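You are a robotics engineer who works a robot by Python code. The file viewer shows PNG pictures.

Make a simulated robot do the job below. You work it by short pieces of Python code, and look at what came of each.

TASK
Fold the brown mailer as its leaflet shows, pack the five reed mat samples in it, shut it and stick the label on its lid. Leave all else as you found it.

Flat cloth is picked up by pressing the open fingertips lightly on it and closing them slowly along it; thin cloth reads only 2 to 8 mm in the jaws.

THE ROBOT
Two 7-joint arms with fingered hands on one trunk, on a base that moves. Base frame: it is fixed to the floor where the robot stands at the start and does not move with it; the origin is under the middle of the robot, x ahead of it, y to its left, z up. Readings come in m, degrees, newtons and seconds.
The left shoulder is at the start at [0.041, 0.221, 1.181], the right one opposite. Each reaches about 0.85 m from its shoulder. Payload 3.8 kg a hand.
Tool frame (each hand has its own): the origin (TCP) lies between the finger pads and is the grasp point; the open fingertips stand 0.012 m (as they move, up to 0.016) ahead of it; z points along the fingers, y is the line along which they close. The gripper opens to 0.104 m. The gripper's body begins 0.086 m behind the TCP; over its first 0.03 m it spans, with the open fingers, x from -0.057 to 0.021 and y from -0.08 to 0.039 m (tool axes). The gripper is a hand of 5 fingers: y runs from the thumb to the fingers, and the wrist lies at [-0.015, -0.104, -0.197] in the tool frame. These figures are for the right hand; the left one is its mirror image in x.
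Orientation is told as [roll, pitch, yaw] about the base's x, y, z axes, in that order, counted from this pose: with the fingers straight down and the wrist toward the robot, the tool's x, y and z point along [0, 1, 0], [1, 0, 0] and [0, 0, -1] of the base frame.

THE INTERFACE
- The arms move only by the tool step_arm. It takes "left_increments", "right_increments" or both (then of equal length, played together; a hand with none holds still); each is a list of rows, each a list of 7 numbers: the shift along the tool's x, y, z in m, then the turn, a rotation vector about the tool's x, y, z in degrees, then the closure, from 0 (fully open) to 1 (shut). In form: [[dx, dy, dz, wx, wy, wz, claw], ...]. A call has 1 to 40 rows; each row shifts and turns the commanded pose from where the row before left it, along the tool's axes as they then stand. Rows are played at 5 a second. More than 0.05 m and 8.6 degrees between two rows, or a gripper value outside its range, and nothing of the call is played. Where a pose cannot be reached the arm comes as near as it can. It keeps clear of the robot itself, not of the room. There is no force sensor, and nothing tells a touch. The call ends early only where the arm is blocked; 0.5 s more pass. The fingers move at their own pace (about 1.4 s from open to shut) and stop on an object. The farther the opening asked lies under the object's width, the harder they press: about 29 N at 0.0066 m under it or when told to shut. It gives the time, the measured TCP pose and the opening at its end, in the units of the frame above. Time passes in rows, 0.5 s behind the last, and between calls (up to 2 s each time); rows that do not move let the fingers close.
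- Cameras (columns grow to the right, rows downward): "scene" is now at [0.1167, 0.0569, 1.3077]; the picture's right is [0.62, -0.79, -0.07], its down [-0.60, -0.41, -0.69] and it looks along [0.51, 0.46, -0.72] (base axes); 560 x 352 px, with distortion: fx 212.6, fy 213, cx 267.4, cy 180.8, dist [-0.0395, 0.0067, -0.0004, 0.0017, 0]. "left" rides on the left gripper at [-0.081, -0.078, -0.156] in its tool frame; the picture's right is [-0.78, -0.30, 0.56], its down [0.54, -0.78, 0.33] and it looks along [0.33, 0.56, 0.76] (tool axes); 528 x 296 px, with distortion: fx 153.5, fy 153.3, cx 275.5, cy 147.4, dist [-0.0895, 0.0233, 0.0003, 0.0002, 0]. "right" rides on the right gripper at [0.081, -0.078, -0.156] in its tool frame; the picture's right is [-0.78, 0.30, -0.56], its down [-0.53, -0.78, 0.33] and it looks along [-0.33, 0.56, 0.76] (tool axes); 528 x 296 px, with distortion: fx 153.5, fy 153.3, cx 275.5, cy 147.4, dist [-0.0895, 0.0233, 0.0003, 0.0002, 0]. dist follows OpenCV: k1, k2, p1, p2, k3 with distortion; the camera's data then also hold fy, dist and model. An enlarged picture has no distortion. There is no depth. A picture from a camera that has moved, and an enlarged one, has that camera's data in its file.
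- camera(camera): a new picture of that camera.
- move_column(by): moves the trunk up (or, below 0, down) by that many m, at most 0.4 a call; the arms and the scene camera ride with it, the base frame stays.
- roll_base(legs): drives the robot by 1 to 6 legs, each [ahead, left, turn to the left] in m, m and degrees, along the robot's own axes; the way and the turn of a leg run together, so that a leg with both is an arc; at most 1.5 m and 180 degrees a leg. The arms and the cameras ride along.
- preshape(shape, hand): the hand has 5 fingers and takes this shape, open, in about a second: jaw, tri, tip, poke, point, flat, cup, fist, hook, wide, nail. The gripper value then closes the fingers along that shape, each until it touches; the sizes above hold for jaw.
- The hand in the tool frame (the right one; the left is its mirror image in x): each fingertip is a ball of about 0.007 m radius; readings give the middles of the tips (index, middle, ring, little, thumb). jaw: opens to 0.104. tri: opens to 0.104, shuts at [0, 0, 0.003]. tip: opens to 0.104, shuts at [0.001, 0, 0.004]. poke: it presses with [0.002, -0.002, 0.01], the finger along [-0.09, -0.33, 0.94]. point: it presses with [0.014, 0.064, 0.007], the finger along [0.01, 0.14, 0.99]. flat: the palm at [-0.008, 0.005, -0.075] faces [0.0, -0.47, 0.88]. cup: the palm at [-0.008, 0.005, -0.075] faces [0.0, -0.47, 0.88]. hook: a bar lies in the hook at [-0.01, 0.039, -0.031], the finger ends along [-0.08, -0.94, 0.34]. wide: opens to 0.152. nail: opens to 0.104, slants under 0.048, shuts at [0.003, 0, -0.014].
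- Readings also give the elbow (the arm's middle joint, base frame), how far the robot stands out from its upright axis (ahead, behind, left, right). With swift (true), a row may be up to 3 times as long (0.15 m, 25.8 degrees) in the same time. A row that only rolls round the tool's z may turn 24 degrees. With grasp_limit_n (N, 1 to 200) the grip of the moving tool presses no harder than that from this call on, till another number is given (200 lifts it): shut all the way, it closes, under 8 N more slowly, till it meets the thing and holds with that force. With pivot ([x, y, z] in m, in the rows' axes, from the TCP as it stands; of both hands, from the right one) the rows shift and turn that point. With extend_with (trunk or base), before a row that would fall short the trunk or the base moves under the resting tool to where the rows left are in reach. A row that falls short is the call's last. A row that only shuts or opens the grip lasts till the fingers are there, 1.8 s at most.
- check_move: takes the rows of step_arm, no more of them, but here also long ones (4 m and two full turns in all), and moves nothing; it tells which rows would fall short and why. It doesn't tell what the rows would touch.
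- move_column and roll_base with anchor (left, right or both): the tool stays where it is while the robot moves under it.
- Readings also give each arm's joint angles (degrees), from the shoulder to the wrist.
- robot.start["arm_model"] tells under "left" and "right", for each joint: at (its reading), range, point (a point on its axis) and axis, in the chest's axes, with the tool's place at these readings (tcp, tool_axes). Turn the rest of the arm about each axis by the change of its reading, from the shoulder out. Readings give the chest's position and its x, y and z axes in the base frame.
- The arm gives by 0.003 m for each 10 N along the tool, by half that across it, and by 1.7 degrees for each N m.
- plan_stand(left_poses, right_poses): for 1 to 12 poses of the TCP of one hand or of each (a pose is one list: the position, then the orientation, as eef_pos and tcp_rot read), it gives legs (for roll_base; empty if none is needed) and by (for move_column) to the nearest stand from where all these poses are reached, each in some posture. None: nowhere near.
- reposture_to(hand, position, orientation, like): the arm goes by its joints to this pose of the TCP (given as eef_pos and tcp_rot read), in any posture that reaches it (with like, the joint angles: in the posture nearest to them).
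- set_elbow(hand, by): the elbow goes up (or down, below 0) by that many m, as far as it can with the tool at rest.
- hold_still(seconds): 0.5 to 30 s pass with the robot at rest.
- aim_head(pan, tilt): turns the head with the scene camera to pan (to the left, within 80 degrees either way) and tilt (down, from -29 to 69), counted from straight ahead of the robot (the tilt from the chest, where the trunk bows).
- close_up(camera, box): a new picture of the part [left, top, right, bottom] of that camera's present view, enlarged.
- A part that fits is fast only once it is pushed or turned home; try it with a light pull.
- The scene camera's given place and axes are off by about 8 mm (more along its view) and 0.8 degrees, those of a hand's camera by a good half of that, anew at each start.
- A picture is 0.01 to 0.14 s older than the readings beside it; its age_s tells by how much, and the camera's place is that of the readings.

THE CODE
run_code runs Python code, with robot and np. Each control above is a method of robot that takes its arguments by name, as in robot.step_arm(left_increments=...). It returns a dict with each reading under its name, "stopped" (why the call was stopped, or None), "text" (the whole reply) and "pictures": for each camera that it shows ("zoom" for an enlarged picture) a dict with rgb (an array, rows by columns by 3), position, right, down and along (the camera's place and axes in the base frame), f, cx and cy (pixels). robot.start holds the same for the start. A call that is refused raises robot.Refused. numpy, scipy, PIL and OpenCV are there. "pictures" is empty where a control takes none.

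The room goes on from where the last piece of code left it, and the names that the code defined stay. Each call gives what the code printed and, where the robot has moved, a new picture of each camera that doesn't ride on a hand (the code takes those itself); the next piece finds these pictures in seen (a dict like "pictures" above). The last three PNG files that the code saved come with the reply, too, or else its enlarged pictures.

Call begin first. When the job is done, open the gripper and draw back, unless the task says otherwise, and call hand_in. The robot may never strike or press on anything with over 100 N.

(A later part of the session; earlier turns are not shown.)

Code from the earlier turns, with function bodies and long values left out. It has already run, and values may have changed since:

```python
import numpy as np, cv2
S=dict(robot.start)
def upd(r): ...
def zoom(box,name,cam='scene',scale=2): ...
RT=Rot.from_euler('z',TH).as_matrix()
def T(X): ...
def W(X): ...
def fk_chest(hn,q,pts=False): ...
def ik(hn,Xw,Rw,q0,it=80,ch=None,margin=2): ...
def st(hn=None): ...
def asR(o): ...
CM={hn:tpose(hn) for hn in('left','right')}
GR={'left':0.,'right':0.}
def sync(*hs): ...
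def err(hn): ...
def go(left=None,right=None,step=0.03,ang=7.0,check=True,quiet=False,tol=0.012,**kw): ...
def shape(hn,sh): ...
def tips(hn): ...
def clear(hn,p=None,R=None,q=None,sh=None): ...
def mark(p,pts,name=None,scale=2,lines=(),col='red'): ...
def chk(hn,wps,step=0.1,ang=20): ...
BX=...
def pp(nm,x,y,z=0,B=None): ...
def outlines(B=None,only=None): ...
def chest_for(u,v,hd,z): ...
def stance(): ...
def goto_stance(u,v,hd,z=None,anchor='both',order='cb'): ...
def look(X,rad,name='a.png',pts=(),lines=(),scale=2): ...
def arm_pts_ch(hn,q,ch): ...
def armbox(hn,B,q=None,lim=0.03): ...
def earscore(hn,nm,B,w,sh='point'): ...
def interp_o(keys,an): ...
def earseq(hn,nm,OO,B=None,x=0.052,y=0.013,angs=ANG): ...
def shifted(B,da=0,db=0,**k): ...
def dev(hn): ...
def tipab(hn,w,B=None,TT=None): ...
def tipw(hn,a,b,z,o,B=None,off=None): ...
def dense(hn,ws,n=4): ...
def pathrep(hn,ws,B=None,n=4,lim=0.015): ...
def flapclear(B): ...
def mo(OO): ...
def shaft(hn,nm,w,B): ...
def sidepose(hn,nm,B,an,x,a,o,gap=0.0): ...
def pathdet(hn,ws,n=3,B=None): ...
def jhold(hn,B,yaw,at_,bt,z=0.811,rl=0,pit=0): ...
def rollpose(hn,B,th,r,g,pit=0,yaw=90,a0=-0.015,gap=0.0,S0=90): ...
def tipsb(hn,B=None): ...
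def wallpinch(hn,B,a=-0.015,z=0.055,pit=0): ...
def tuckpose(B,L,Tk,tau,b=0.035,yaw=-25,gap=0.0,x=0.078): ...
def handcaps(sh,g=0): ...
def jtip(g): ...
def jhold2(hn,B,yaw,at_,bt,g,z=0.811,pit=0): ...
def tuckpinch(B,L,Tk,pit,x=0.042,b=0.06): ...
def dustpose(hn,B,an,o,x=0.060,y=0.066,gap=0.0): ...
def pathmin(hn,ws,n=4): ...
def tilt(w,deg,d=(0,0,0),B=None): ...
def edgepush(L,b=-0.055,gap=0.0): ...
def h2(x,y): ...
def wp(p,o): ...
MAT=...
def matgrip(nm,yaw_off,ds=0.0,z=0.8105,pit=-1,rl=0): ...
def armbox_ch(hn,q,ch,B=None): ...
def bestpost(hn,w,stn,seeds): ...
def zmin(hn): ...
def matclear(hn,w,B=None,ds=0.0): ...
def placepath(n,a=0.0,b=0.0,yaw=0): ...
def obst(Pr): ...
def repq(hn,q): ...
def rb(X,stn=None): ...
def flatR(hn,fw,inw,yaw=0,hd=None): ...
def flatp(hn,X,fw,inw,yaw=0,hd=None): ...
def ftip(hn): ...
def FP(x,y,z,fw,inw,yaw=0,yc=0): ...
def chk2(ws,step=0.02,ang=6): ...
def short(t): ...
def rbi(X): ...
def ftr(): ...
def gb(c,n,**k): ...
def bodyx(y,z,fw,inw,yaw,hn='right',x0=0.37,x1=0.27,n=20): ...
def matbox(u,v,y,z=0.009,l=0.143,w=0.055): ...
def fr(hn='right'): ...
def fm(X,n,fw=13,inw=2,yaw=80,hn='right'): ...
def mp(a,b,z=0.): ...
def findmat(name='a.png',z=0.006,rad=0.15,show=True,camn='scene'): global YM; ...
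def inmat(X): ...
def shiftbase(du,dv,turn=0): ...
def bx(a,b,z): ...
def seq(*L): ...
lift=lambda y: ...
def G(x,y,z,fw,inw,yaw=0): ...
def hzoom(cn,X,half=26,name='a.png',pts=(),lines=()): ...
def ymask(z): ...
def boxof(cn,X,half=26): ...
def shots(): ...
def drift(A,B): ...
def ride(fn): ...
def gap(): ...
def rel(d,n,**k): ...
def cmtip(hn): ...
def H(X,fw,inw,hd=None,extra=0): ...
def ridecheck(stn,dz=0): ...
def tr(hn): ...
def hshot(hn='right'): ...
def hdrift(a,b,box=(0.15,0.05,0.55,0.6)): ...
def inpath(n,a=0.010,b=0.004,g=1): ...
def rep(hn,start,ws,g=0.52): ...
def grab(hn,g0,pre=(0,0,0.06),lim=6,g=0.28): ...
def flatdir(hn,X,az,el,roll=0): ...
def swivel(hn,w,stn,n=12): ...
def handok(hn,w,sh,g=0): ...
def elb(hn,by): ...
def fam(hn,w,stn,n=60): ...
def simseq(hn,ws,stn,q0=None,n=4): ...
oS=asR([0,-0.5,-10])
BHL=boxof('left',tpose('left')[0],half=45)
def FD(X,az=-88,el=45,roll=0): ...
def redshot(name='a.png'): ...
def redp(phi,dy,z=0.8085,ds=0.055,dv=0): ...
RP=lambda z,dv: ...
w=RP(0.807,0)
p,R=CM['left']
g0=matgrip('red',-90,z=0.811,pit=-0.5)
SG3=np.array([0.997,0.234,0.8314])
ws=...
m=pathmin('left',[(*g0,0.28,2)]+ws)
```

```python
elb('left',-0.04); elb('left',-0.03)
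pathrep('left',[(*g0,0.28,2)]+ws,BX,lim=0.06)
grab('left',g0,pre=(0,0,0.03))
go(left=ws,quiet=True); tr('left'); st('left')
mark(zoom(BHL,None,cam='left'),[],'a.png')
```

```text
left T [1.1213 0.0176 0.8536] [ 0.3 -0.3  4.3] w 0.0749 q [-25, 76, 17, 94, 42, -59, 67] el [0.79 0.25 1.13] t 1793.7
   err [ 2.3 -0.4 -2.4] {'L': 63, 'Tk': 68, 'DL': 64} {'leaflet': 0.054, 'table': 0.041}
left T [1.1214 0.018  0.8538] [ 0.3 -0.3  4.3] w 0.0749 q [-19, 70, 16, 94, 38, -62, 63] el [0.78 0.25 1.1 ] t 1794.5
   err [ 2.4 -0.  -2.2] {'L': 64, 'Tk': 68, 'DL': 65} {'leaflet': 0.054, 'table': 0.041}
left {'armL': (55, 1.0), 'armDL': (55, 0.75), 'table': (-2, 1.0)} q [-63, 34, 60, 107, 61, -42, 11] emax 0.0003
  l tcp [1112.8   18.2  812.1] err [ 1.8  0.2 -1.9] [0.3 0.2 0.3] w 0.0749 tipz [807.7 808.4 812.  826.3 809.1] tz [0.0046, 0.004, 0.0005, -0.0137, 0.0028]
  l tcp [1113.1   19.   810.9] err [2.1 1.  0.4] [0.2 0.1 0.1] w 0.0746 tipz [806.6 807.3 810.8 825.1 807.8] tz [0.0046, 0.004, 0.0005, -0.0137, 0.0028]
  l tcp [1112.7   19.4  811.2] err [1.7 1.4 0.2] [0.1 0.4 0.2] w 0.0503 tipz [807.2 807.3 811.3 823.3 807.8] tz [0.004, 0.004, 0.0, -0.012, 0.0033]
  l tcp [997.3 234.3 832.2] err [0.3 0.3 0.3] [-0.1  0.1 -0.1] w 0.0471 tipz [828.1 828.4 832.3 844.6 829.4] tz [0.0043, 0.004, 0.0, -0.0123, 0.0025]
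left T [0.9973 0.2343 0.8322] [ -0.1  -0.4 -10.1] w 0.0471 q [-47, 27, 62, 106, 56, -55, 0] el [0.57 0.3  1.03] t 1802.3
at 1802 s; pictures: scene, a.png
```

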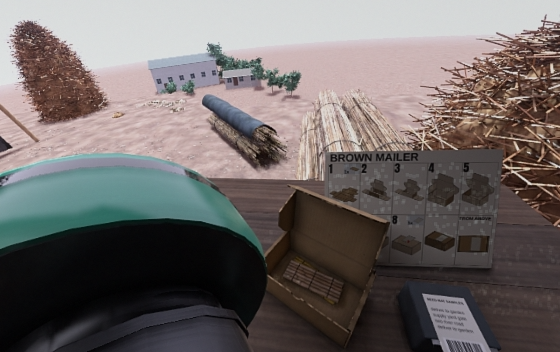

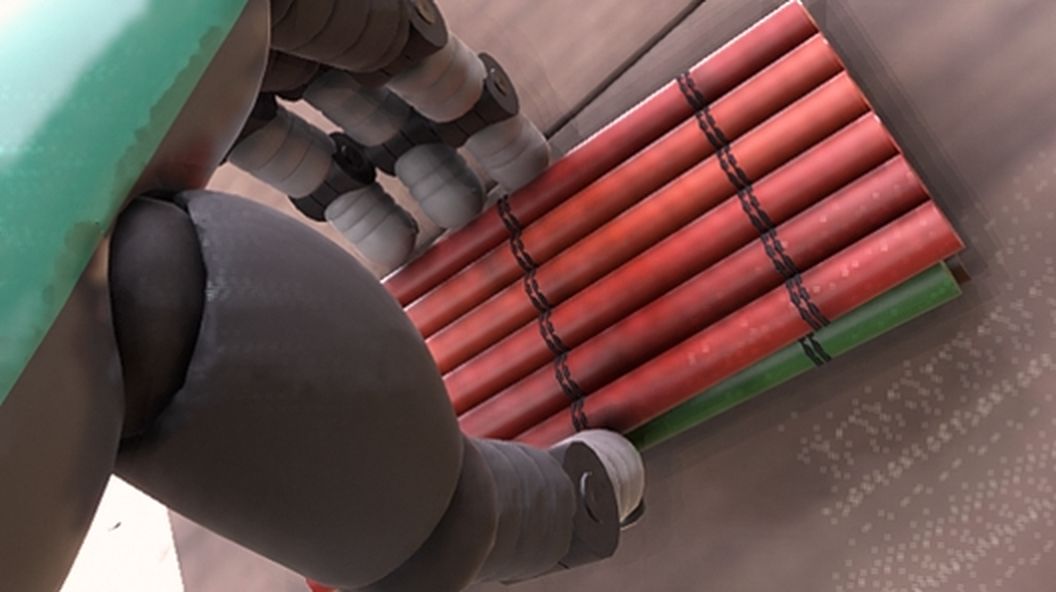

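```python
w=(SG3+[0,0,0.0005],oS)
go(left=[(*w,0.28,1),(*w,0.28,3),(SG3+[0.003,0,0.06],oS,0.28,4)],quiet=True,grasp_limit_n=200)
MAT['red']=(0.998,0.234,80)
pl=hzoom('left',SG3,half=45,name='b.png',pts=tips('left'),lines=[matbox(*MAT['red'],z=0.826)])
stn=(0.27,-0.05,-20,1.22)
def anchorcheck(hn,stn):
    u,v,hd,z=stance(); q=np.array(S[hn+'_joint angles'],float); w=CM[hn]
    for t in np.linspace(0.2,1,5):
        s=(u+(stn[0]-u)*t,v+(stn[1]-v)*t,hd+(stn[2]-hd)*t,z+(stn[3]-z)*t); ch=chest_for(*s)
        q,e=ik(hn,W(w[0]),RT@w[1],q,ch=ch); o=obst(arm_pts_ch(hn,q,ch)); o['box']=armbox_ch(hn,q,ch); k=min(o,key=o.get)
        print('  ',round(t,1),k,round(float(o[k]),3),'e%.3f'%e,q.round(0).astype(int).tolist(),T(ch[0]+ch[1]@fk_chest(hn,q,True)[2][3]).round(2))
anchorcheck('left',(0.27,-0.05,-50,1.22)); anchorcheck('left',stn); ridecheck(stn,0.02)
```

```text
0.2 post 0.068 e0.000 [-47, 33, 68, 106, 59, -61, 3] [0.57 0.31 1.05]
   0.4 post 0.068 e0.000 [-45, 37, 66, 102, 58, -60, 3] [0.57 0.31 1.06]
   0.6 post 0.07 e0.000 [-43, 41, 64, 96, 59, -59, 3] [0.57 0.31 1.06]
   0.8 post 0.073 e0.000 [-41, 45, 62, 91, 59, -58, 2] [0.57 0.31 1.07]
   1.0 post 0.078 e0.000 [-38, 49, 59, 85, 60, -56, 1] [0.57 0.3  1.08]
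   0.2 post 0.052 e0.000 [-43, 41, 61, 106, 57, -61, 7] [0.58 0.33 1.05]
   0.4 post 0.04 e0.000 [-36, 53, 48, 99, 57, -58, 11] [0.58 0.35 1.07]
   0.6 post 0.037 e0.000 [-23, 68, 27, 90, 61, -51, 16] [0.58 0.37 1.11]
   0.8 post 0.044 e0.000 [18, 70, -14, 80, 62, -50, 14] [0.58 0.36 1.12]
   1.0 post 0.064 e0.000 [41, 54, -23, 66, 54, -56, 4] [0.57 0.32 1.09]
0.33 {'l': {'roller': 0.027, 'post': 0.032}, 'r': {}}
0.66 {'l': {'roller': -0.004, 'post': -0.0}, 'r': {}}
1.0 {'l': {'roller': -0.05, 'post': -0.041}, 'r': {}}
at 1805 s; pictures: scene, b.png
```

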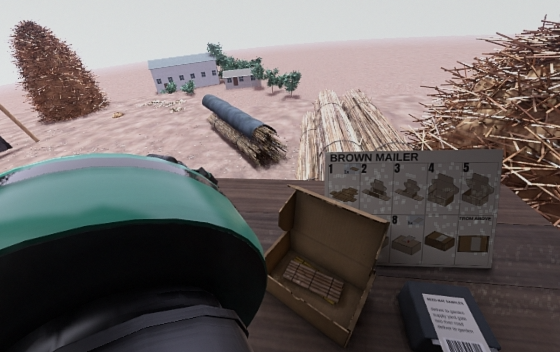

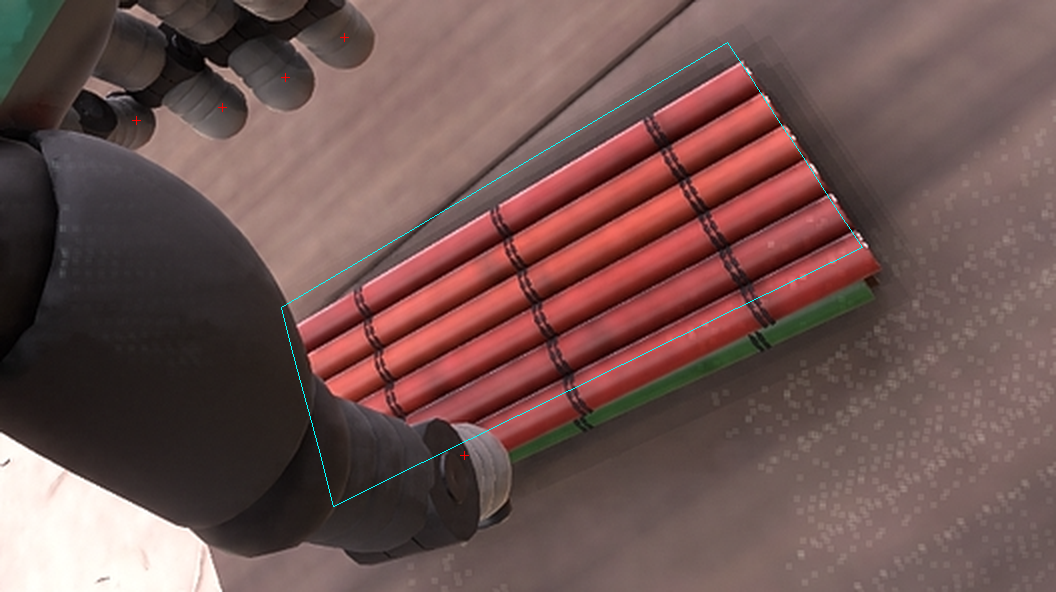

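```python
MAT['red']=(0.994,0.235,80)
def inL(n,a=0.016,b=0.0,deep=0.004,g=1):
    y=BX['yaw']; zt=0.0125+n*0.0093-deep
    return [(pp('base',-0.058,0.17,0.128),asR([0,-17,y-3]),g,8),(pp('base',-0.052,b,0.124),asR([0,-17,y-2]),g,8),(pp('base',-0.016,b,0.112),asR([0,-10,y]),g,4),(pp('base',a-0.006,b,max(0.075,zt+0.02)),asR([0,-4,y]),g,4),(pp('base',a,b,zt+0.002),asR([0,-1,y]),g,5)]
sq=[('top',([0.997,0.234,0.89],oS)),('grip',([0.994,0.235,0.827],oS)),('lift',([0.96,0.22,0.90],[0,-6,-14]))]+[('in%d'%i,w) for i,w in enumerate(inL(2))]
for stn in[(0.28,-0.12,-30,1.22),(0.27,-0.10,-40,1.24),(0.30,-0.15,-25,1.24),(0.25,-0.08,-45,1.25)]:
    print(stn); anchorcheck('left',stn)
    ch=chest_for(*stn); q=np.array(S['left_joint angles'],float); u,v,hd,z=stance()
    for t in np.linspace(0.1,1,10):
        q,e=ik('left',W(CM['left'][0]),RT@CM['left'][1],q,ch=chest_for(u+(stn[0]-u)*t,v+(stn[1]-v)*t,hd+(stn[2]-hd)*t,z+(stn[3]-z)*t))
    simseq('left',sq,stn,q)
```

```text
(0.28, -0.12, -30, 1.22)
   0.2 post 0.068 e0.000 [-45, 37, 65, 105, 59, -61, 3] [0.57 0.31 1.05]
   0.4 post 0.07 e0.000 [-41, 46, 58, 98, 60, -59, 3] [0.57 0.31 1.06]
   0.6 post 0.074 e0.000 [-35, 55, 49, 90, 62, -56, 2] [0.57 0.31 1.08]
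   0.8 post 0.083 e0.000 [-26, 65, 35, 81, 68, -51, 2] [0.57 0.3  1.11]
   1.0 post 0.103 e0.000 [-4, 76, 4, 70, 78, -44, -1] [0.57 0.29 1.14]
   top (0.101, 'post') e0.000 [-6, 75, 7, 71, 77, -44, 0] [0.57 0.29 1.14]
   grip (0.102, 'post') e0.000 [2, 68, -2, 65, 74, -40, -5] [0.57 0.28 1.11]
   lift (0.064, 'roller') e0.000 [-32, 67, 35, 87, 72, -42, 0] [0.52 0.32 1.12]
   in0 (0.052, 'roller') e0.000 [-48, 44, 46, 127, 65, -40, -6] [0.4  0.32 1.08]
   in1 (0.057, 'roller') e0.018 [-30, 39, 15, 142, 24, -54, 24] [0.42 0.27 1.02]
   in2 (0.103, 'post') e0.013 [-15, 42, 5, 137, 23, -67, 28] [0.48 0.25 1.  ]
   in3 (0.097, 'box') e0.000 [-4, 42, -3, 127, 24, -70, 27] [0.51 0.23 1.  ]
   in4 (0.084, 'box') e0.000 [-3, 40, -8, 119, 23, -66, 26] [0.51 0.22 0.99]
(0.27, -0.1, -40, 1.24)
   0.2 post 0.07 e0.000 [-46, 35, 66, 105, 59, -61, 3] [0.57 0.31 1.06]
   0.4 post 0.074 e0.000 [-43, 41, 62, 98, 59, -59, 2] [0.57 0.31 1.07]
   0.6 post 0.08 e0.000 [-39, 48, 56, 90, 60, -56, 1] [0.57 0.3  1.08]
   0.8 post 0.089 e0.000 [-33, 54, 48, 82, 63, -53, -1] [0.57 0.29 1.1 ]
   1.0 post 0.104 e0.000 [-25, 61, 37, 73, 67, -50, -4] [0.57 0.28 1.12]
   top (0.102, 'post') e0.000 [-26, 61, 38, 73, 66, -50, -3] [0.57 0.28 1.11]
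   grip (0.103, 'post') e0.000 [-19, 58, 27, 66, 67, -42, -7] [0.57 0.27 1.1 ]
   lift (0.076, 'roller') e0.000 [-36, 51, 49, 88, 65, -47, -5] [0.52 0.3  1.1 ]
   in0 (0.068, 'roller') e0.000 [-50, 29, 51, 127, 64, -42, -12] [0.39 0.3  1.08]
   in1 (0.076, 'roller') e0.018 [-36, 20, 23, 142, 22, -52, 12] [0.39 0.24 1.01]
   in2 (0.136, 'post') e0.014 [-24, 24, 17, 138, 18, -67, 17] [0.44 0.21 0.99]
   in3 (0.1, 'box') e0.000 [-15, 27, 12, 127, 19, -70, 17] [0.48 0.19 0.98]
   in4 (0.085, 'box') e0.000 [-13, 26, 8, 120, 18, -66, 16] [0.48 0.19 0.98]
(0.3, -0.15, -25, 1.24)
   0.2 post 0.07 e0.000 [-45, 38, 64, 105, 59, -60, 3] [0.57 0.31 1.06]
   0.4 post 0.074 e0.000 [-40, 47, 56, 97, 60, -58, 2] [0.57 0.31 1.07]
   0.6 post 0.081 e0.000 [-32, 56, 44, 88, 63, -54, 1] [0.57 0.3  1.09]
   0.8 post 0.098 e0.000 [-20, 67, 25, 78, 70, -48, -1] [0.57 0.29 1.13]
   1.0 post 0.126 e0.000 [13, 69, -7, 65, 74, -46, -7] [0.57 0.27 1.13]
   top (0.123, 'post') e0.000 [11, 68, -5, 66, 74, -47, -7] [0.57 0.27 1.13]
   grip (0.124, 'post') e0.000 [14, 61, -9, 59, 72, -42, -13] [0.57 0.25 1.1 ]
   lift (0.081, 'roller') e0.000 [-23, 72, 20, 82, 78, -37, -4] [0.52 0.3  1.15]
   in0 (0.066, 'roller') e0.000 [-47, 47, 41, 123, 69, -37, -12] [0.39 0.3  1.11]
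   in1 (0.072, 'roller') e0.008 [-33, 37, 13, 142, 24, -50, 18] [0.39 0.25 1.04]
   in2 (0.121, 'roller') e0.004 [-17, 39, 3, 136, 23, -63, 22] [0.45 0.23 1.01]
   in3 (0.099, 'box') e0.000 [-6, 38, -5, 125, 24, -67, 21] [0.48 0.21 1.  ]
   in4 (0.085, 'box') e0.000 [-4, 36, -9, 118, 22, -64, 19] [0.48 0.19 1.  ]
(0.25, -0.08, -45, 1.25)
   0.2 post 0.07 e0.000 [-46, 35, 66, 104, 58, -60, 3] [0.57 0.31 1.06]
   0.4 post 0.074 e0.000 [-43, 41, 62, 97, 59, -58, 2] [0.57 0.31 1.07]
   0.6 post 0.08 e0.000 [-39, 46, 57, 89, 59, -56, 0] [0.57 0.3  1.08]
   0.8 post 0.09 e0.000 [-34, 52, 51, 80, 61, -53, -1] [0.57 0.29 1.1 ]
   1.0 post 0.107 e0.000 [-27, 58, 41, 70, 65, -50, -4] [0.57 0.28 1.12]
   top (0.105, 'post') e0.000 [-27, 58, 42, 70, 65, -50, -4] [0.57 0.28 1.12]
   grip (0.106, 'post') e0.000 [-20, 55, 32, 63, 66, -42, -9] [0.57 0.26 1.1 ]
   lift (0.076, 'roller') e0.000 [-37, 48, 51, 86, 63, -47, -5] [0.52 0.3  1.1 ]
   in0 (0.066, 'roller') e0.000 [-50, 26, 52, 125, 62, -41, -11] [0.39 0.3  1.08]
   in1 (0.072, 'roller') e0.005 [-36, 15, 24, 142, 18, -53, 11] [0.37 0.23 1.01]
   in2 (0.142, 'post') e0.001 [-23, 20, 21, 135, 17, -67, 15] [0.43 0.21 0.99]
   in3 (0.101, 'box') e0.000 [-15, 22, 16, 124, 17, -69, 15] [0.47 0.19 0.99]
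   in4 (0.086, 'box') e0.000 [-13, 22, 13, 116, 16, -66, 14] [0.47 0.18 0.98]
at 1805 s; pictures: none, as the robot has not moved
```

```python
def inL(n,a=0.016,b=0.0,deep=0.004,g=1):
    y=BX['yaw']; zt=0.0125+n*0.0093-deep
    return [(pp('base',-0.056,0.17,0.120),asR([0,-14,y+4]),g,8),(pp('base',-0.052,b+0.03,0.118),asR([0,-14,y+2]),g,7),(pp('base',-0.035,b,0.116),asR([0,-12,y]),g,3),(pp('base',-0.012,b,0.108),asR([0,-9,y]),g,3),(pp('base',a-0.006,b,max(0.075,zt+0.02)),asR([0,-4,y]),g,4),(pp('base',a,b,zt+0.002),asR([0,-1,y]),g,5)]
sq=[('top',([0.997,0.234,0.89],oS)),('grip',([0.994,0.235,0.827],oS)),('lift',([0.96,0.22,0.90],[0,-6,-14]))]+[('in%d'%i,w) for i,w in enumerate(inL(2))]
for stn in[(0.26,-0.12,-30,1.24),(0.27,-0.13,-25,1.23),(0.24,-0.10,-38,1.24)]:
    print(stn)
    q=np.array(S['left_joint angles'],float); u,v,hd,z=stance()
    for t in np.linspace(0.1,1,10):
        q,e=ik('left',W(CM['left'][0]),RT@CM['left'][1],q,ch=chest_for(u+(stn[0]-u)*t,v+(stn[1]-v)*t,hd+(stn[2]-hd)*t,z+(stn[3]-z)*t))
    simseq('left',sq,stn,q)
rep('left',(np.array([0.96,0.22,0.90]),asR([0,-6,-14])),inL(2),g=0.5)
```

```text
(0.26, -0.12, -30, 1.24)
   top (0.122, 'post') e0.000 [14, 68, -6, 61, 72, -47, -7] [0.57 0.27 1.13]
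   grip (0.123, 'post') e0.000 [18, 61, -8, 52, 71, -42, -14] [0.57 0.25 1.1 ]
   lift (0.074, 'roller') e0.000 [-22, 72, 19, 78, 77, -36, -2] [0.52 0.31 1.15]
   in0 (0.051, 'roller') e0.000 [-44, 50, 38, 122, 50, -40, 12] [0.41 0.32 1.1 ]
   in1 (0.055, 'roller') e0.000 [-31, 45, 15, 137, 22, -53, 31] [0.42 0.29 1.06]
   in2 (0.083, 'roller') e0.000 [-20, 47, 5, 135, 21, -59, 33] [0.45 0.27 1.05]
   in3 (0.1, 'roller') e0.000 [-10, 48, -1, 129, 24, -62, 32] [0.48 0.26 1.04]
   in4 (0.096, 'box') e0.000 [-1, 46, -9, 120, 26, -64, 29] [0.51 0.23 1.03]
   in5 (0.084, 'box') e0.000 [2, 43, -13, 112, 25, -61, 27] [0.51 0.22 1.02]
(0.27, -0.13, -25, 1.23)
   top (0.121, 'post') e0.000 [26, 65, -14, 60, 69, -50, -8] [0.57 0.26 1.12]
   grip (0.122, 'post') e0.000 [27, 59, -15, 52, 69, -44, -14] [0.57 0.24 1.09]
   lift (0.074, 'roller') e0.000 [-5, 76, 2, 78, 79, -36, -2] [0.52 0.31 1.15]
   in0 (0.047, 'roller') e0.000 [-41, 56, 34, 122, 52, -40, 14] [0.41 0.32 1.11]
   in1 (0.049, 'roller') e0.000 [-26, 53, 10, 137, 24, -53, 36] [0.43 0.3  1.06]
   in2 (0.074, 'roller') e0.000 [-13, 54, -2, 136, 23, -59, 37] [0.47 0.28 1.05]
   in3 (0.092, 'roller') e0.000 [-2, 52, -9, 130, 26, -62, 34] [0.49 0.26 1.04]
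   in4 (0.096, 'box') e0.000 [7, 48, -17, 120, 28, -64, 31] [0.51 0.24 1.03]
   in5 (0.084, 'box') e0.000 [9, 45, -21, 113, 26, -62, 28] [0.51 0.22 1.02]
(0.24, -0.1, -38, 1.24)
   top (0.12, 'post') e0.000 [-9, 69, 17, 62, 74, -46, -6] [0.57 0.27 1.14]
   grip (0.121, 'post') e0.000 [1, 63, 8, 54, 73, -41, -12] [0.57 0.25 1.11]
   lift (0.076, 'roller') e0.000 [-31, 61, 38, 79, 70, -42, -4] [0.52 0.3  1.12]
   in0 (0.059, 'roller') e0.000 [-46, 40, 45, 123, 50, -43, 8] [0.41 0.31 1.09]
   in1 (0.063, 'roller') e0.000 [-35, 36, 24, 138, 22, -55, 26] [0.41 0.28 1.04]
   in2 (0.095, 'roller') e0.000 [-26, 39, 16, 136, 21, -60, 29] [0.44 0.26 1.03]
   in3 (0.111, 'roller') e0.000 [-18, 42, 11, 130, 23, -63, 29] [0.48 0.25 1.03]
   in4 (0.097, 'box') e0.000 [-9, 43, 3, 121, 25, -65, 28] [0.5  0.23 1.02]
   in5 (0.084, 'box') e0.000 [-6, 41, -2, 113, 24, -62, 26] [0.5  0.21 1.01]
left {'F': (11, 2.75), 'leaflet': (16, 6.0), 'table': (20, 6.0), 'L': (14, 6.0), 'B': (12, 6.0)} q [-32, 39, 4, 142, 6, -73, 49] emax 0.1241
  mat {'F': (14, 2.25)}
at 1805 s; pictures: none, as the robot has not moved
```

```python
goto_stance(0.255,-0.125,-31,1.235,anchor='left',order='bc'); sync('right')
upd(robot.aim_head(pan=35,tilt=40))
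pz=look([0.80,-0.10,0.9],0.2,'a.png',lines=outlines(BX,['F','base','L','Tk','DL','DR']))
pz2=look([0.994,0.235,0.83],0.11,'b.png',pts=tips('left'),lines=[matbox(*MAT['red'],z=0.826)])
```

```text
base None [ 0.256 -0.125  0.   ] -31.1
col None [ 0.244 -0.12   1.236] [-0.306, 0.15]
left err [ 2.3 -0.3 -1.6] [0.2 0.2 0.1] {'table': 0.077}
right err [ 33.1 -29.9  36.6] [-0.1  0.  18.6] {}
left T [1.0023 0.2337 0.8898] [ 0.2 -0.3 -9.9] w 0.0752 q [15, 70, -8, 57, 76, -46, -9] el [0.57 0.25 1.14] t 1812.8
right T [ 0.4638 -0.5851  1.0588] [ -0.4 -14.9 -15.9] w 0.0728 q [38, 110, -42, 140, 59, -29, 47] el [-0.01 -0.56  1.31] t 1812.8
at 1814 s; pictures: scene, a.png, b.png
```

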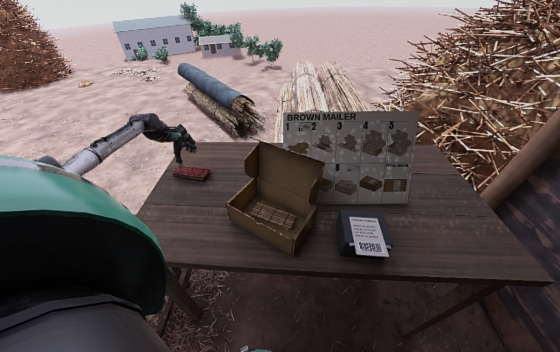

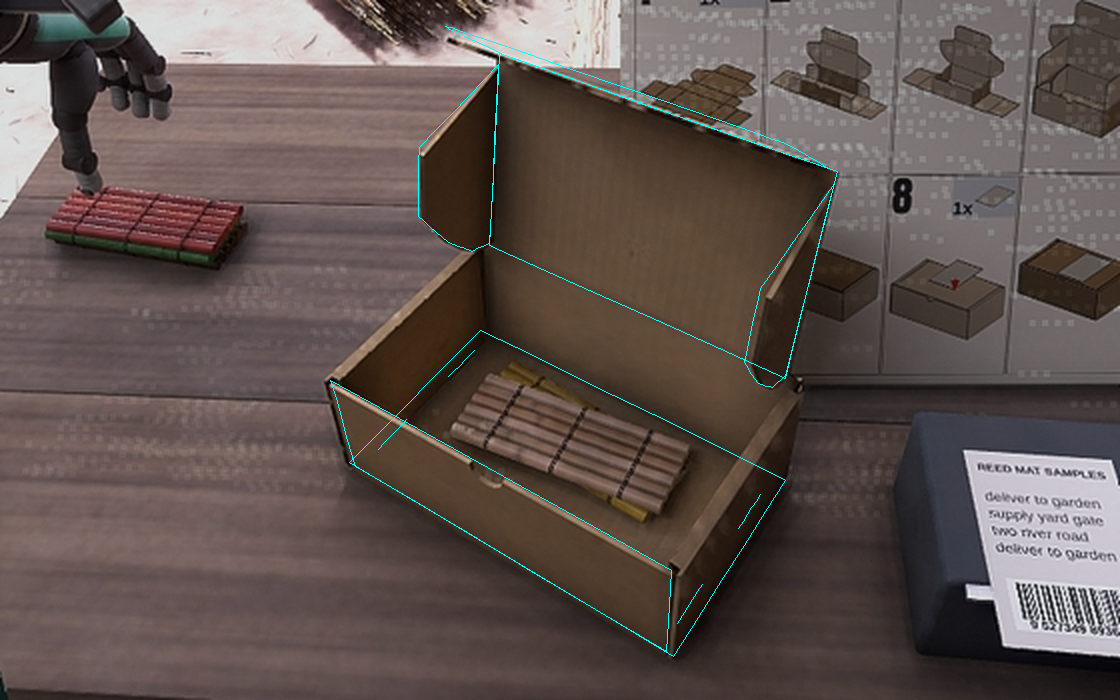

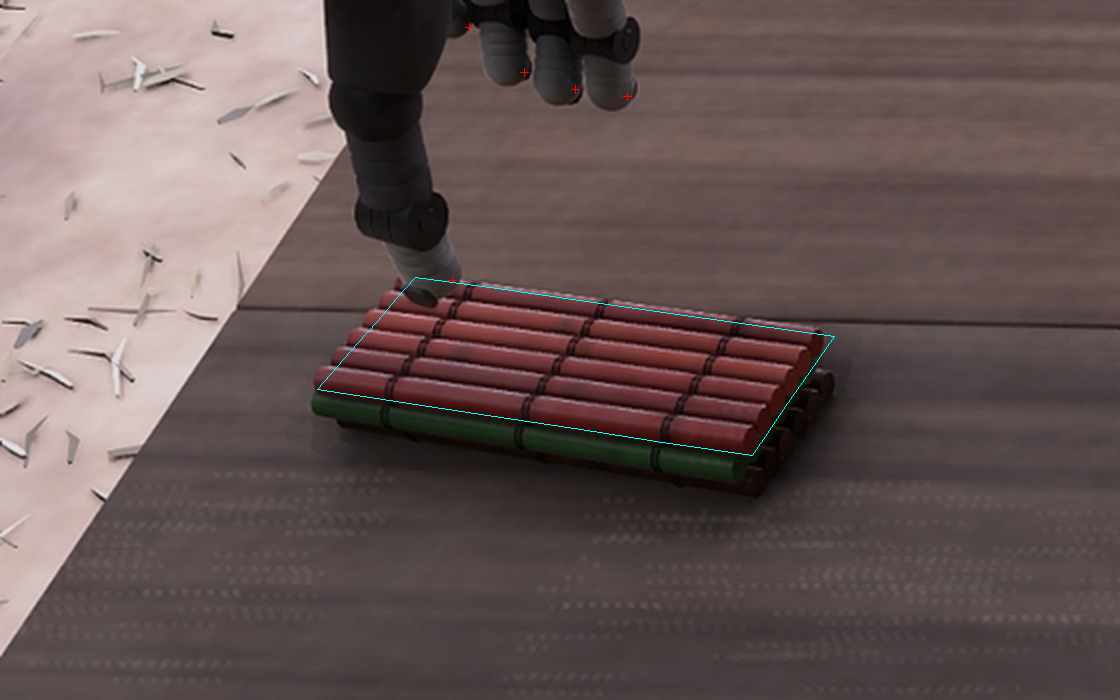

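```python
def deepgrab(hn,g0,lim=12):
    go(**{hn:[(g0[0]+[0,0,0.03],g0[1],0.25,3),(g0[0]+[0,0,0.008],g0[1],0.25,3)]},quiet=True,grasp_limit_n=200); e1=err(hn)[0]
    go(**{hn:[(g0[0]+[0,0,0.004],g0[1],0.25,1)]},quiet=True); e2=err(hn)[0]; e=(e1+e2)/2
    w=(g0[0]-e,g0[1]); go(**{hn:[(*w,0.25,2)]},quiet=True); tr(hn)
    go(**{hn:[(*w,1,1),(*w,1,3)]},quiet=True,grasp_limit_n=lim); tr(hn)
    go(**{hn:[(w[0]+[0,0,0.03],w[1],1,5)]},quiet=True); tr(hn); print(S[hn+'_fingertips'])
g0=matgrip('red',-90,ds=0.002,z=0.8285,pit=-0.5)
deepgrab('left',g0)
h0=zoom(BHL,None,cam='left'); upd(robot.hold_still(seconds=3)); h1=zoom(BHL,None,cam='left'); tr('left'); hdrift(h0,h1,(0.5,0.25,0.75,0.55))
mark(h1,[],'a.png'); pz2=look([0.994,0.235,0.84],0.11,'b.png')
```

```text
l tcp [994.5 237.1 827.9] err [ 1.7  1.2 -0.5] [0.2 0.1 0.1] w 0.0782 tipz [823.8 824.6 828.6 841.8 824.2] tz [0.0044, 0.0037, -0.0003, -0.0134, 0.0034]
  l tcp [994.6 237.  828.3] err [ 1.7  1.  -0.1] [0.2 0.1 0.1] w 0.0472 tipz [824.3 824.8 828.  841.1 825.1] tz [0.0042, 0.0037, 0.0006, -0.0124, 0.003]
  l tcp [995.3 236.2 859.3] err [2.5 0.3 0.9] [0.2 0.1 0.1] w 0.0468 tipz [855.3 855.8 859.2 872.1 856.1] tz [0.0042, 0.0037, 0.0004, -0.0124, 0.003]
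[[-0.0061, 0.0292, 0.0042], [0.0112, 0.0301, 0.0037], [0.0268, 0.029, 0.0004], [0.0431, 0.0428, -0.0124], [0.0004, -0.0348, 0.003]]
  l tcp [995.5 236.2 859.6] err [2.7 0.3 1.2] [0.2 0.1 0.1] w 0.0468 tipz [855.6 856.1 859.  872.4 856.9] tz [0.0042, 0.0037, 0.0009, -0.0124, 0.0025]
  shift mm [-0.34  0.02]
at 1824 s; pictures: scene, a.png, b.png
```

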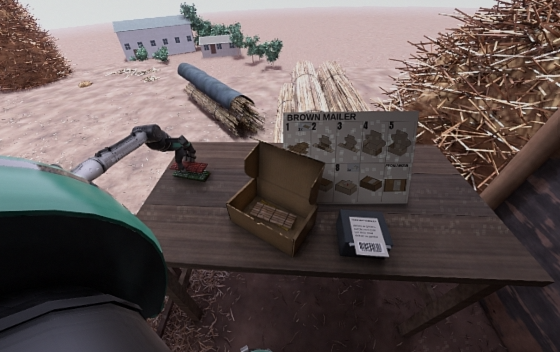

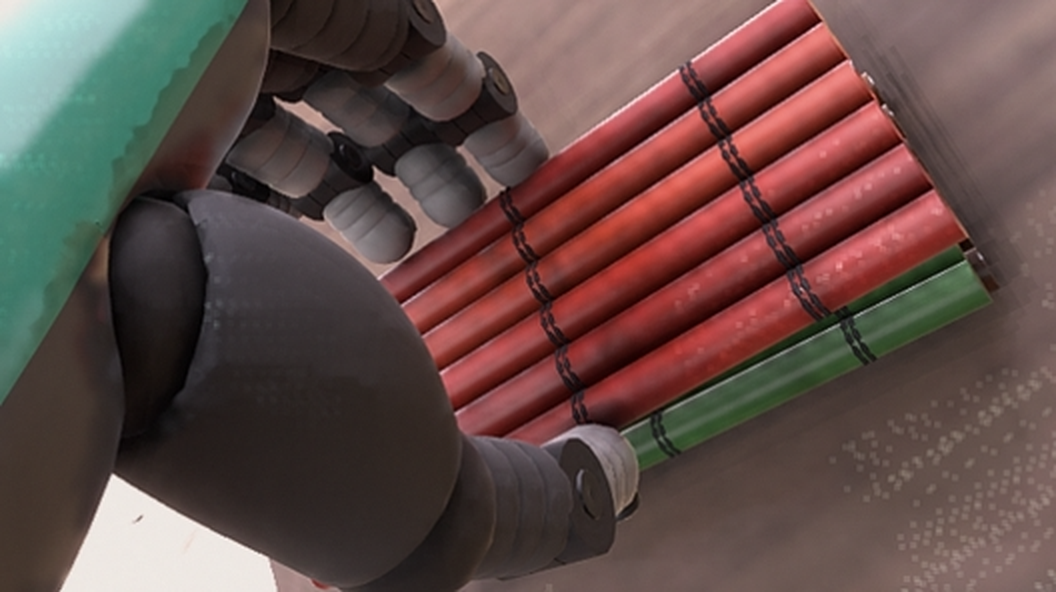

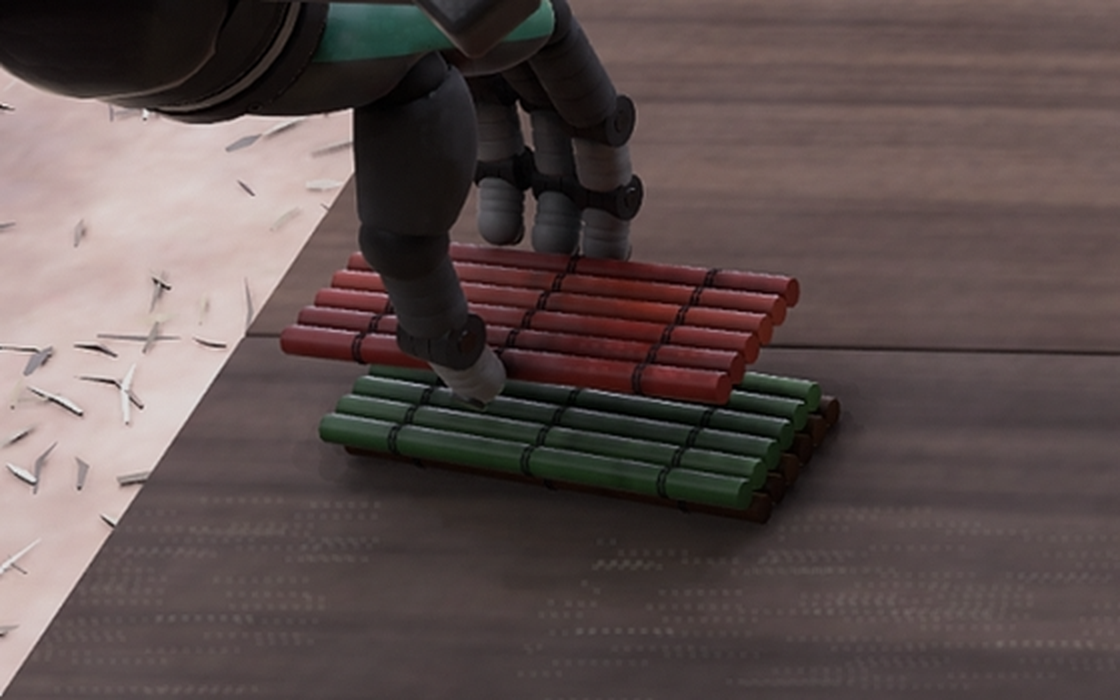

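```python
p,R=CM['left']; e=err('left')[0]; pb=np.array([p[0],p[1],0.8290-e[2]])
go(left=[(pb,R,1,6),(pb,R,0.25,1),(pb,R,0.25,3)],quiet=True); tr('left')
g0=matgrip('red',-90,ds=0.002,z=0.8252,pit=-0.5)
go(left=[(g0[0]+[0,0,0.008],g0[1],0.25,2)],quiet=True,grasp_limit_n=200); tr('left')
pz2=look([0.994,0.235,0.83],0.09,'b.png',pts=tips('left'))
```

```text
l tcp [993.2 238.  826.8] err [ 0.3  2.1 -1. ] [0.2 0.1 0.1] w 0.0803 tipz [823.7 822.8 827.1 841.  823.2] tz [0.0034, 0.0044, 0.0001, -0.0137, 0.0033]
  l tcp [994.9 238.6 833.5] err [0.5 1.6 0.3] [0.2 0.2 0. ] w 0.0803 tipz [830.3 829.4 833.7 847.3 830. ] tz [0.0034, 0.0044, 0.0001, -0.0134, 0.0033]
at 1828 s; pictures: scene, b.png
```

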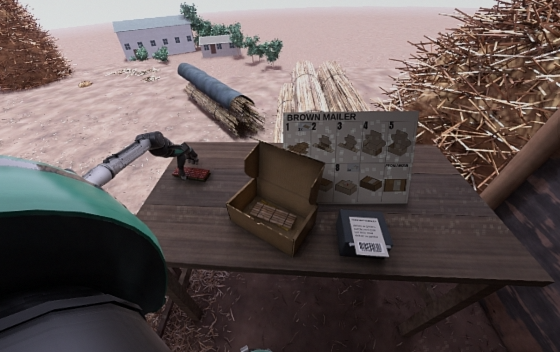

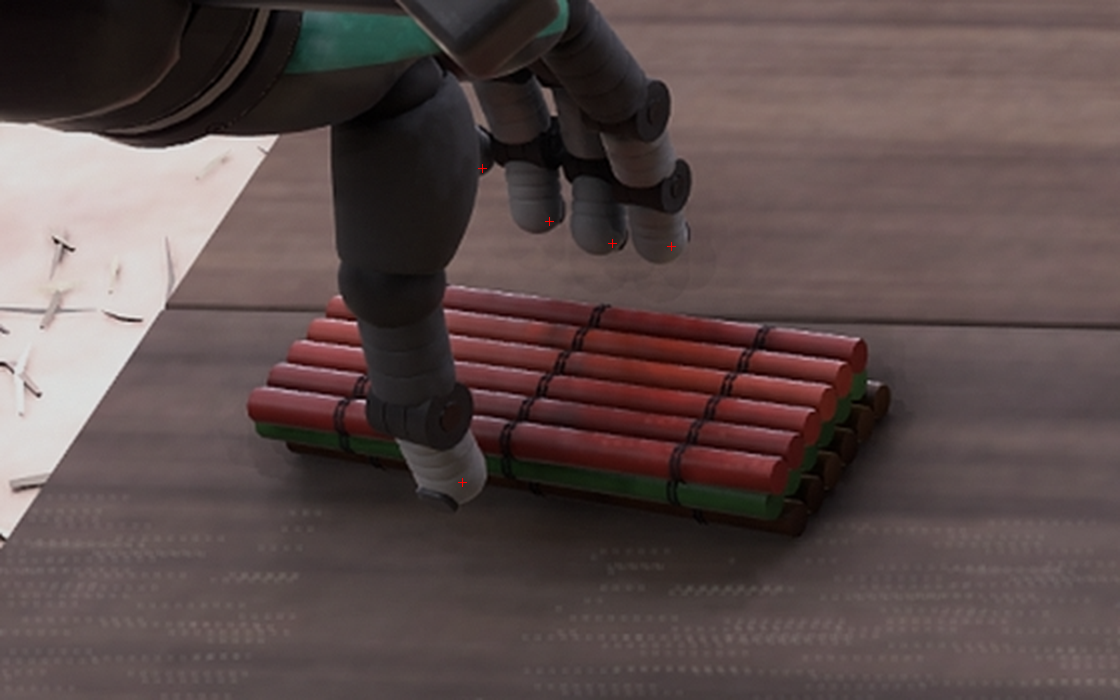

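```python
w=(g0[0]+[-0.001,-0.001,-0.0008],g0[1])
go(left=[(*w,0.25,3)],quiet=True); tr('left')
go(left=[(*w,1,1),(*w,1,3)],quiet=True,grasp_limit_n=8); tr('left')
go(left=[(w[0]+[0,0,0.03],w[1],1,5)],quiet=True); tr('left'); print(S['left_fingertips'])
mark(zoom(BHL,None,cam='left'),[],'a.png'); pz2=look([0.994,0.235,0.845],0.09,'b.png')
```

```text
l tcp [996.2 237.2 824.9] err [2.9 1.2 0.5] [0.2 0.2 0. ] w 0.0803 tipz [821.7 820.8 825.1 838.7 821.4] tz [0.0034, 0.0044, 0.0001, -0.0134, 0.0033]
  l tcp [996.3 237.5 825.1] err [3.  1.5 0.7] [0.2 0.2 0. ] w 0.0466 tipz [821.1 821.6 825.1 837.6 821.4] tz [0.0041, 0.0037, 0.0002, -0.0122, 0.0035]
  l tcp [996.9 237.2 855.4] err [3.5 1.3 1. ] [0.2 0.2 0.1] w 0.046 tipz [851.4 851.2 855.7 868.  852.5] tz [0.0041, 0.0044, -0.0001, -0.0123, 0.0027]
[[-0.0055, 0.0293, 0.0041], [0.0111, 0.028, 0.0044], [0.0278, 0.0292, -0.0001], [0.0431, 0.0239, -0.0123], [0.0, -0.0367, 0.0027]]
at 1833 s; pictures: scene, a.png, b.png
```

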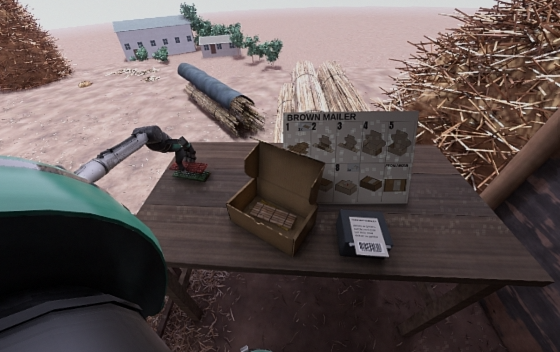

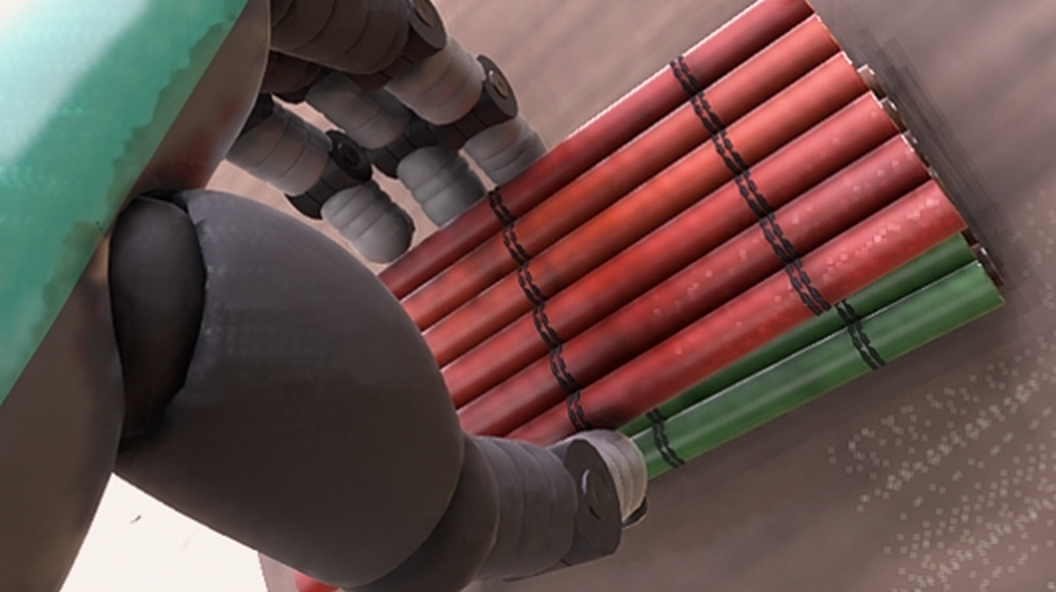

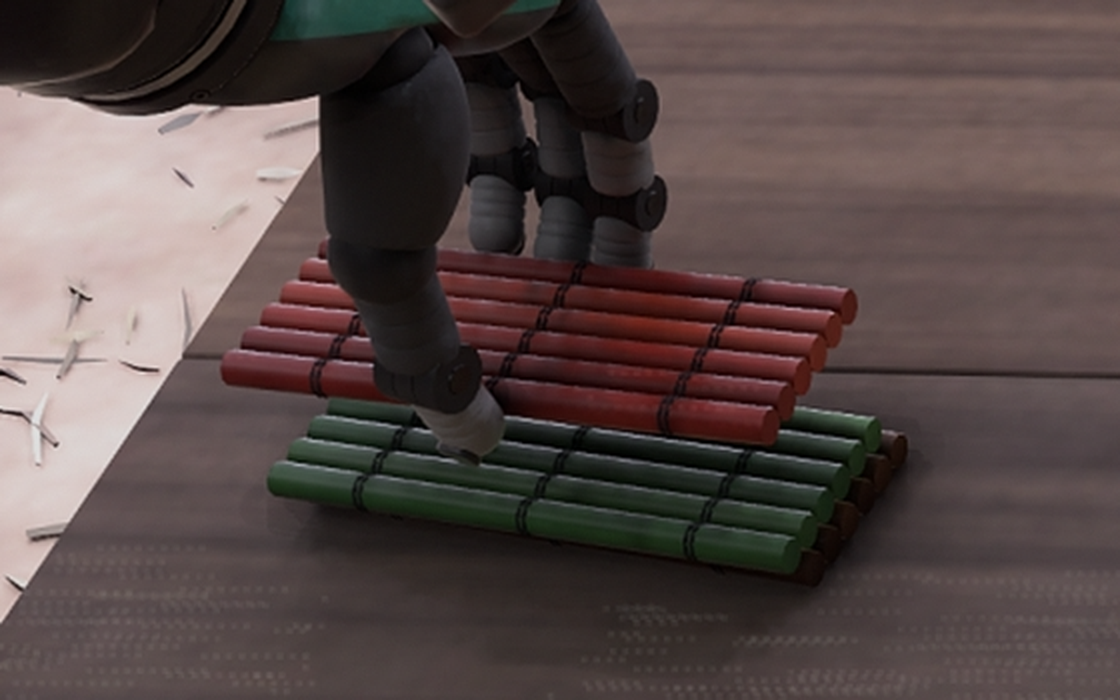

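```python
BX['Tk']=64
ws=[(np.array([0.96,0.22,0.90]),asR([0,-6,-14]),1,4)]+inL(2,a=0.016)
pathrep('left',ws,BX); print(chk('left',[(w[0],w[1],1,3) for w in ws]))
go(left=ws[:2],quiet=True); tr('left'); st('left'); print({k:float(v) for k,v in clear('left')[2].items() if v<0.08})
pathrep('left',ws[2:],BX)
mark(zoom(BHL,None,cam='left'),[],'a.png')
```

```text
left {'table': (20, 7.0), 'leaflet': (39, 7.0)} q [0, 48, -13, 113, 27, -59, 31] emax 0.0003
every row is in reach
  l tcp [826.8  75.7 924.4] err [3.1 0.1 0.4] [0.2 0.2 0. ] w 0.0463 tipz [927.3 926.8 931.5 942.1 913.1] tz [0.0041, 0.0044, -0.0001, -0.0123, 0.0027]
left T [0.8268 0.0757 0.9244] [  0.1 -13.7 -26.7] w 0.0463 q [-46, 50, 41, 121, 53, -40, 10] el [0.41 0.31 1.1 ] t 1836.0
{'roller': 0.06, 'post': 0.067}
left {'table': (20, 5.0), 'leaflet': (39, 5.0)} q [-1, 46, -12, 113, 26, -60, 29] emax 0.0003
at 1836 s; pictures: scene, a.png
```

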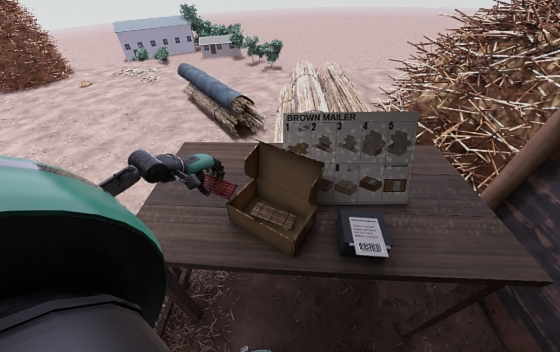

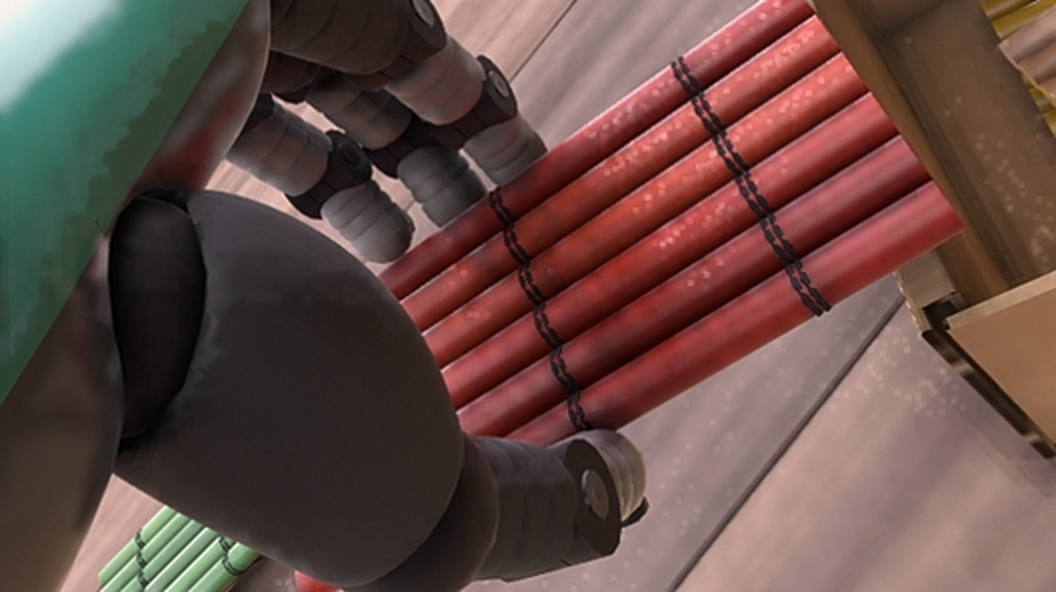

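```python
go(left=ws[2:-1],quiet=True); e=err('left')[0]; tr('left')
wl=ws[-1]; go(left=[(wl[0]-e+[0,0,0.001],wl[1],1,5)],quiet=True); tr('left')
mark(zoom(BHL,None,cam='left'),[],'a.png'); pz=look([0.79,-0.10,0.86],0.15,'b.png',lines=outlines(BX,['F','base']))
```

```text
l tcp [ 796.8 -104.6  879.8] err [ 3.2 -0.3  0.8] [ 0.   0.2 -0.2] w 0.047 tipz [877.7 877.8 881.4 893.6 874.1] tz [0.0041, 0.0038, 0.0002, -0.0123, 0.0034]
  l tcp [ 798.9 -106.3  832.9] err [ 3.4  0.7 -0.4] [ 0.1  0.1 -0.2] w 0.0473 tipz [829.3 831.2 833.1 845.6 829.4] tz [0.004, 0.0021, 0.0002, -0.0123, 0.0029]
at 1841 s; pictures: scene, a.png, b.png
```

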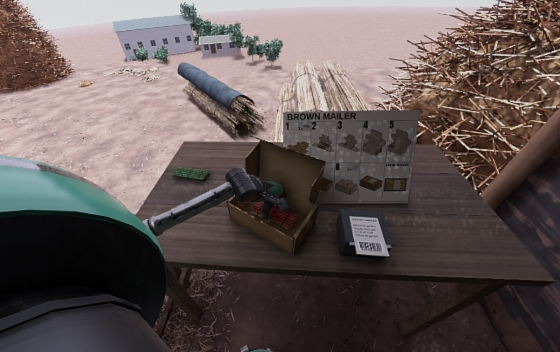

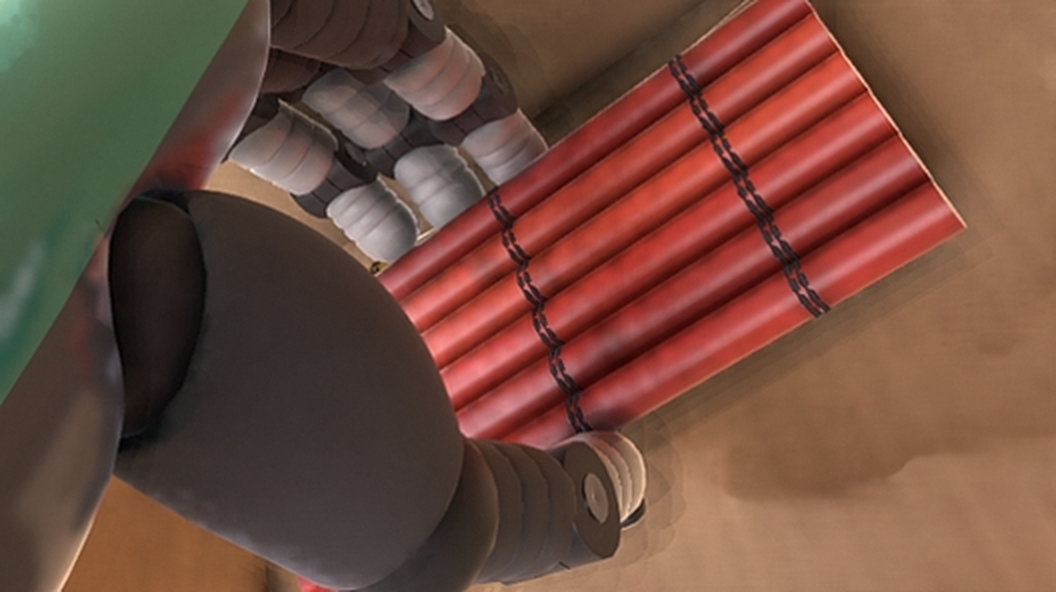

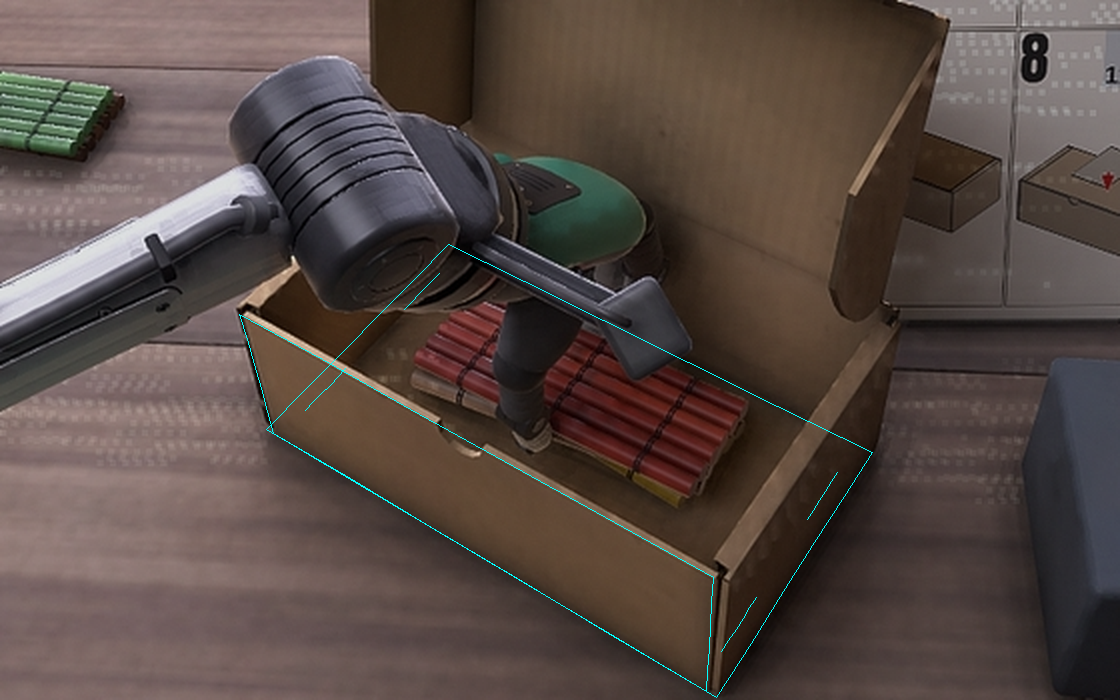

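```python
def release_out(n):
    p,R=CM['left']; back=inL(n,g=0.42)
    go(left=[(p,R,0.40,1),(p,R,0.40,3)],quiet=True); tr('left')
    ws=[(w[0],w[1],0.45,w[3]) for w in back[-2::-1]]; ws[-1]=(ws[-1][0],ws[-1][1],0.45,7); ws[-2]=(ws[-2][0],ws[-2][1],0.45,3)
    GR['left']=0.42; pathrep('left',ws,BX); GR['left']=0.40
    go(left=ws,quiet=True,grasp_limit_n=200)
release_out(2)
go(left=[(np.array([0.96,0.22,0.90]),asR([0,-6,-14]),0.25,7),(np.array([0.992,0.238,0.86]),oS,0.25,4)],quiet=True); st('left')
MAT['green']=(0.992,0.238,80)
pz=look([0.79,-0.10,0.86],0.15,'b.png',lines=outlines(BX,['F','base']))
pl=hzoom('left',[0.992,0.238,0.815],half=45,name='a.png',pts=tips('left'),lines=[matbox(*MAT['green'],z=0.815,w=0.053)])
```

```text
l tcp [ 798.7 -106.8  833.4] err [3.2 0.2 0.1] [-0.1 -0.1 -0.2] w 0.0631 tipz [830.8 830.1 833.6 845.9 829.7] tz [0.0033, 0.004, 0.0006, -0.0117, 0.0029]
left {'L': (14, 0.25), 'B': (12, 0.25), 'leaflet': (21, 0.25), 'table': (31, 0.25), 'F': (10, 2.75)} q [-49, 51, 43, 122, 53, -38, 11] emax 0.0003
left T [0.995  0.2385 0.8598] [-0.  -0.1 -9.9] w 0.0776 q [15, 70, -14, 55, 81, -41, -11] el [0.57 0.26 1.14] t 1850.9
at 1851 s; pictures: scene, b.png, a.png
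```

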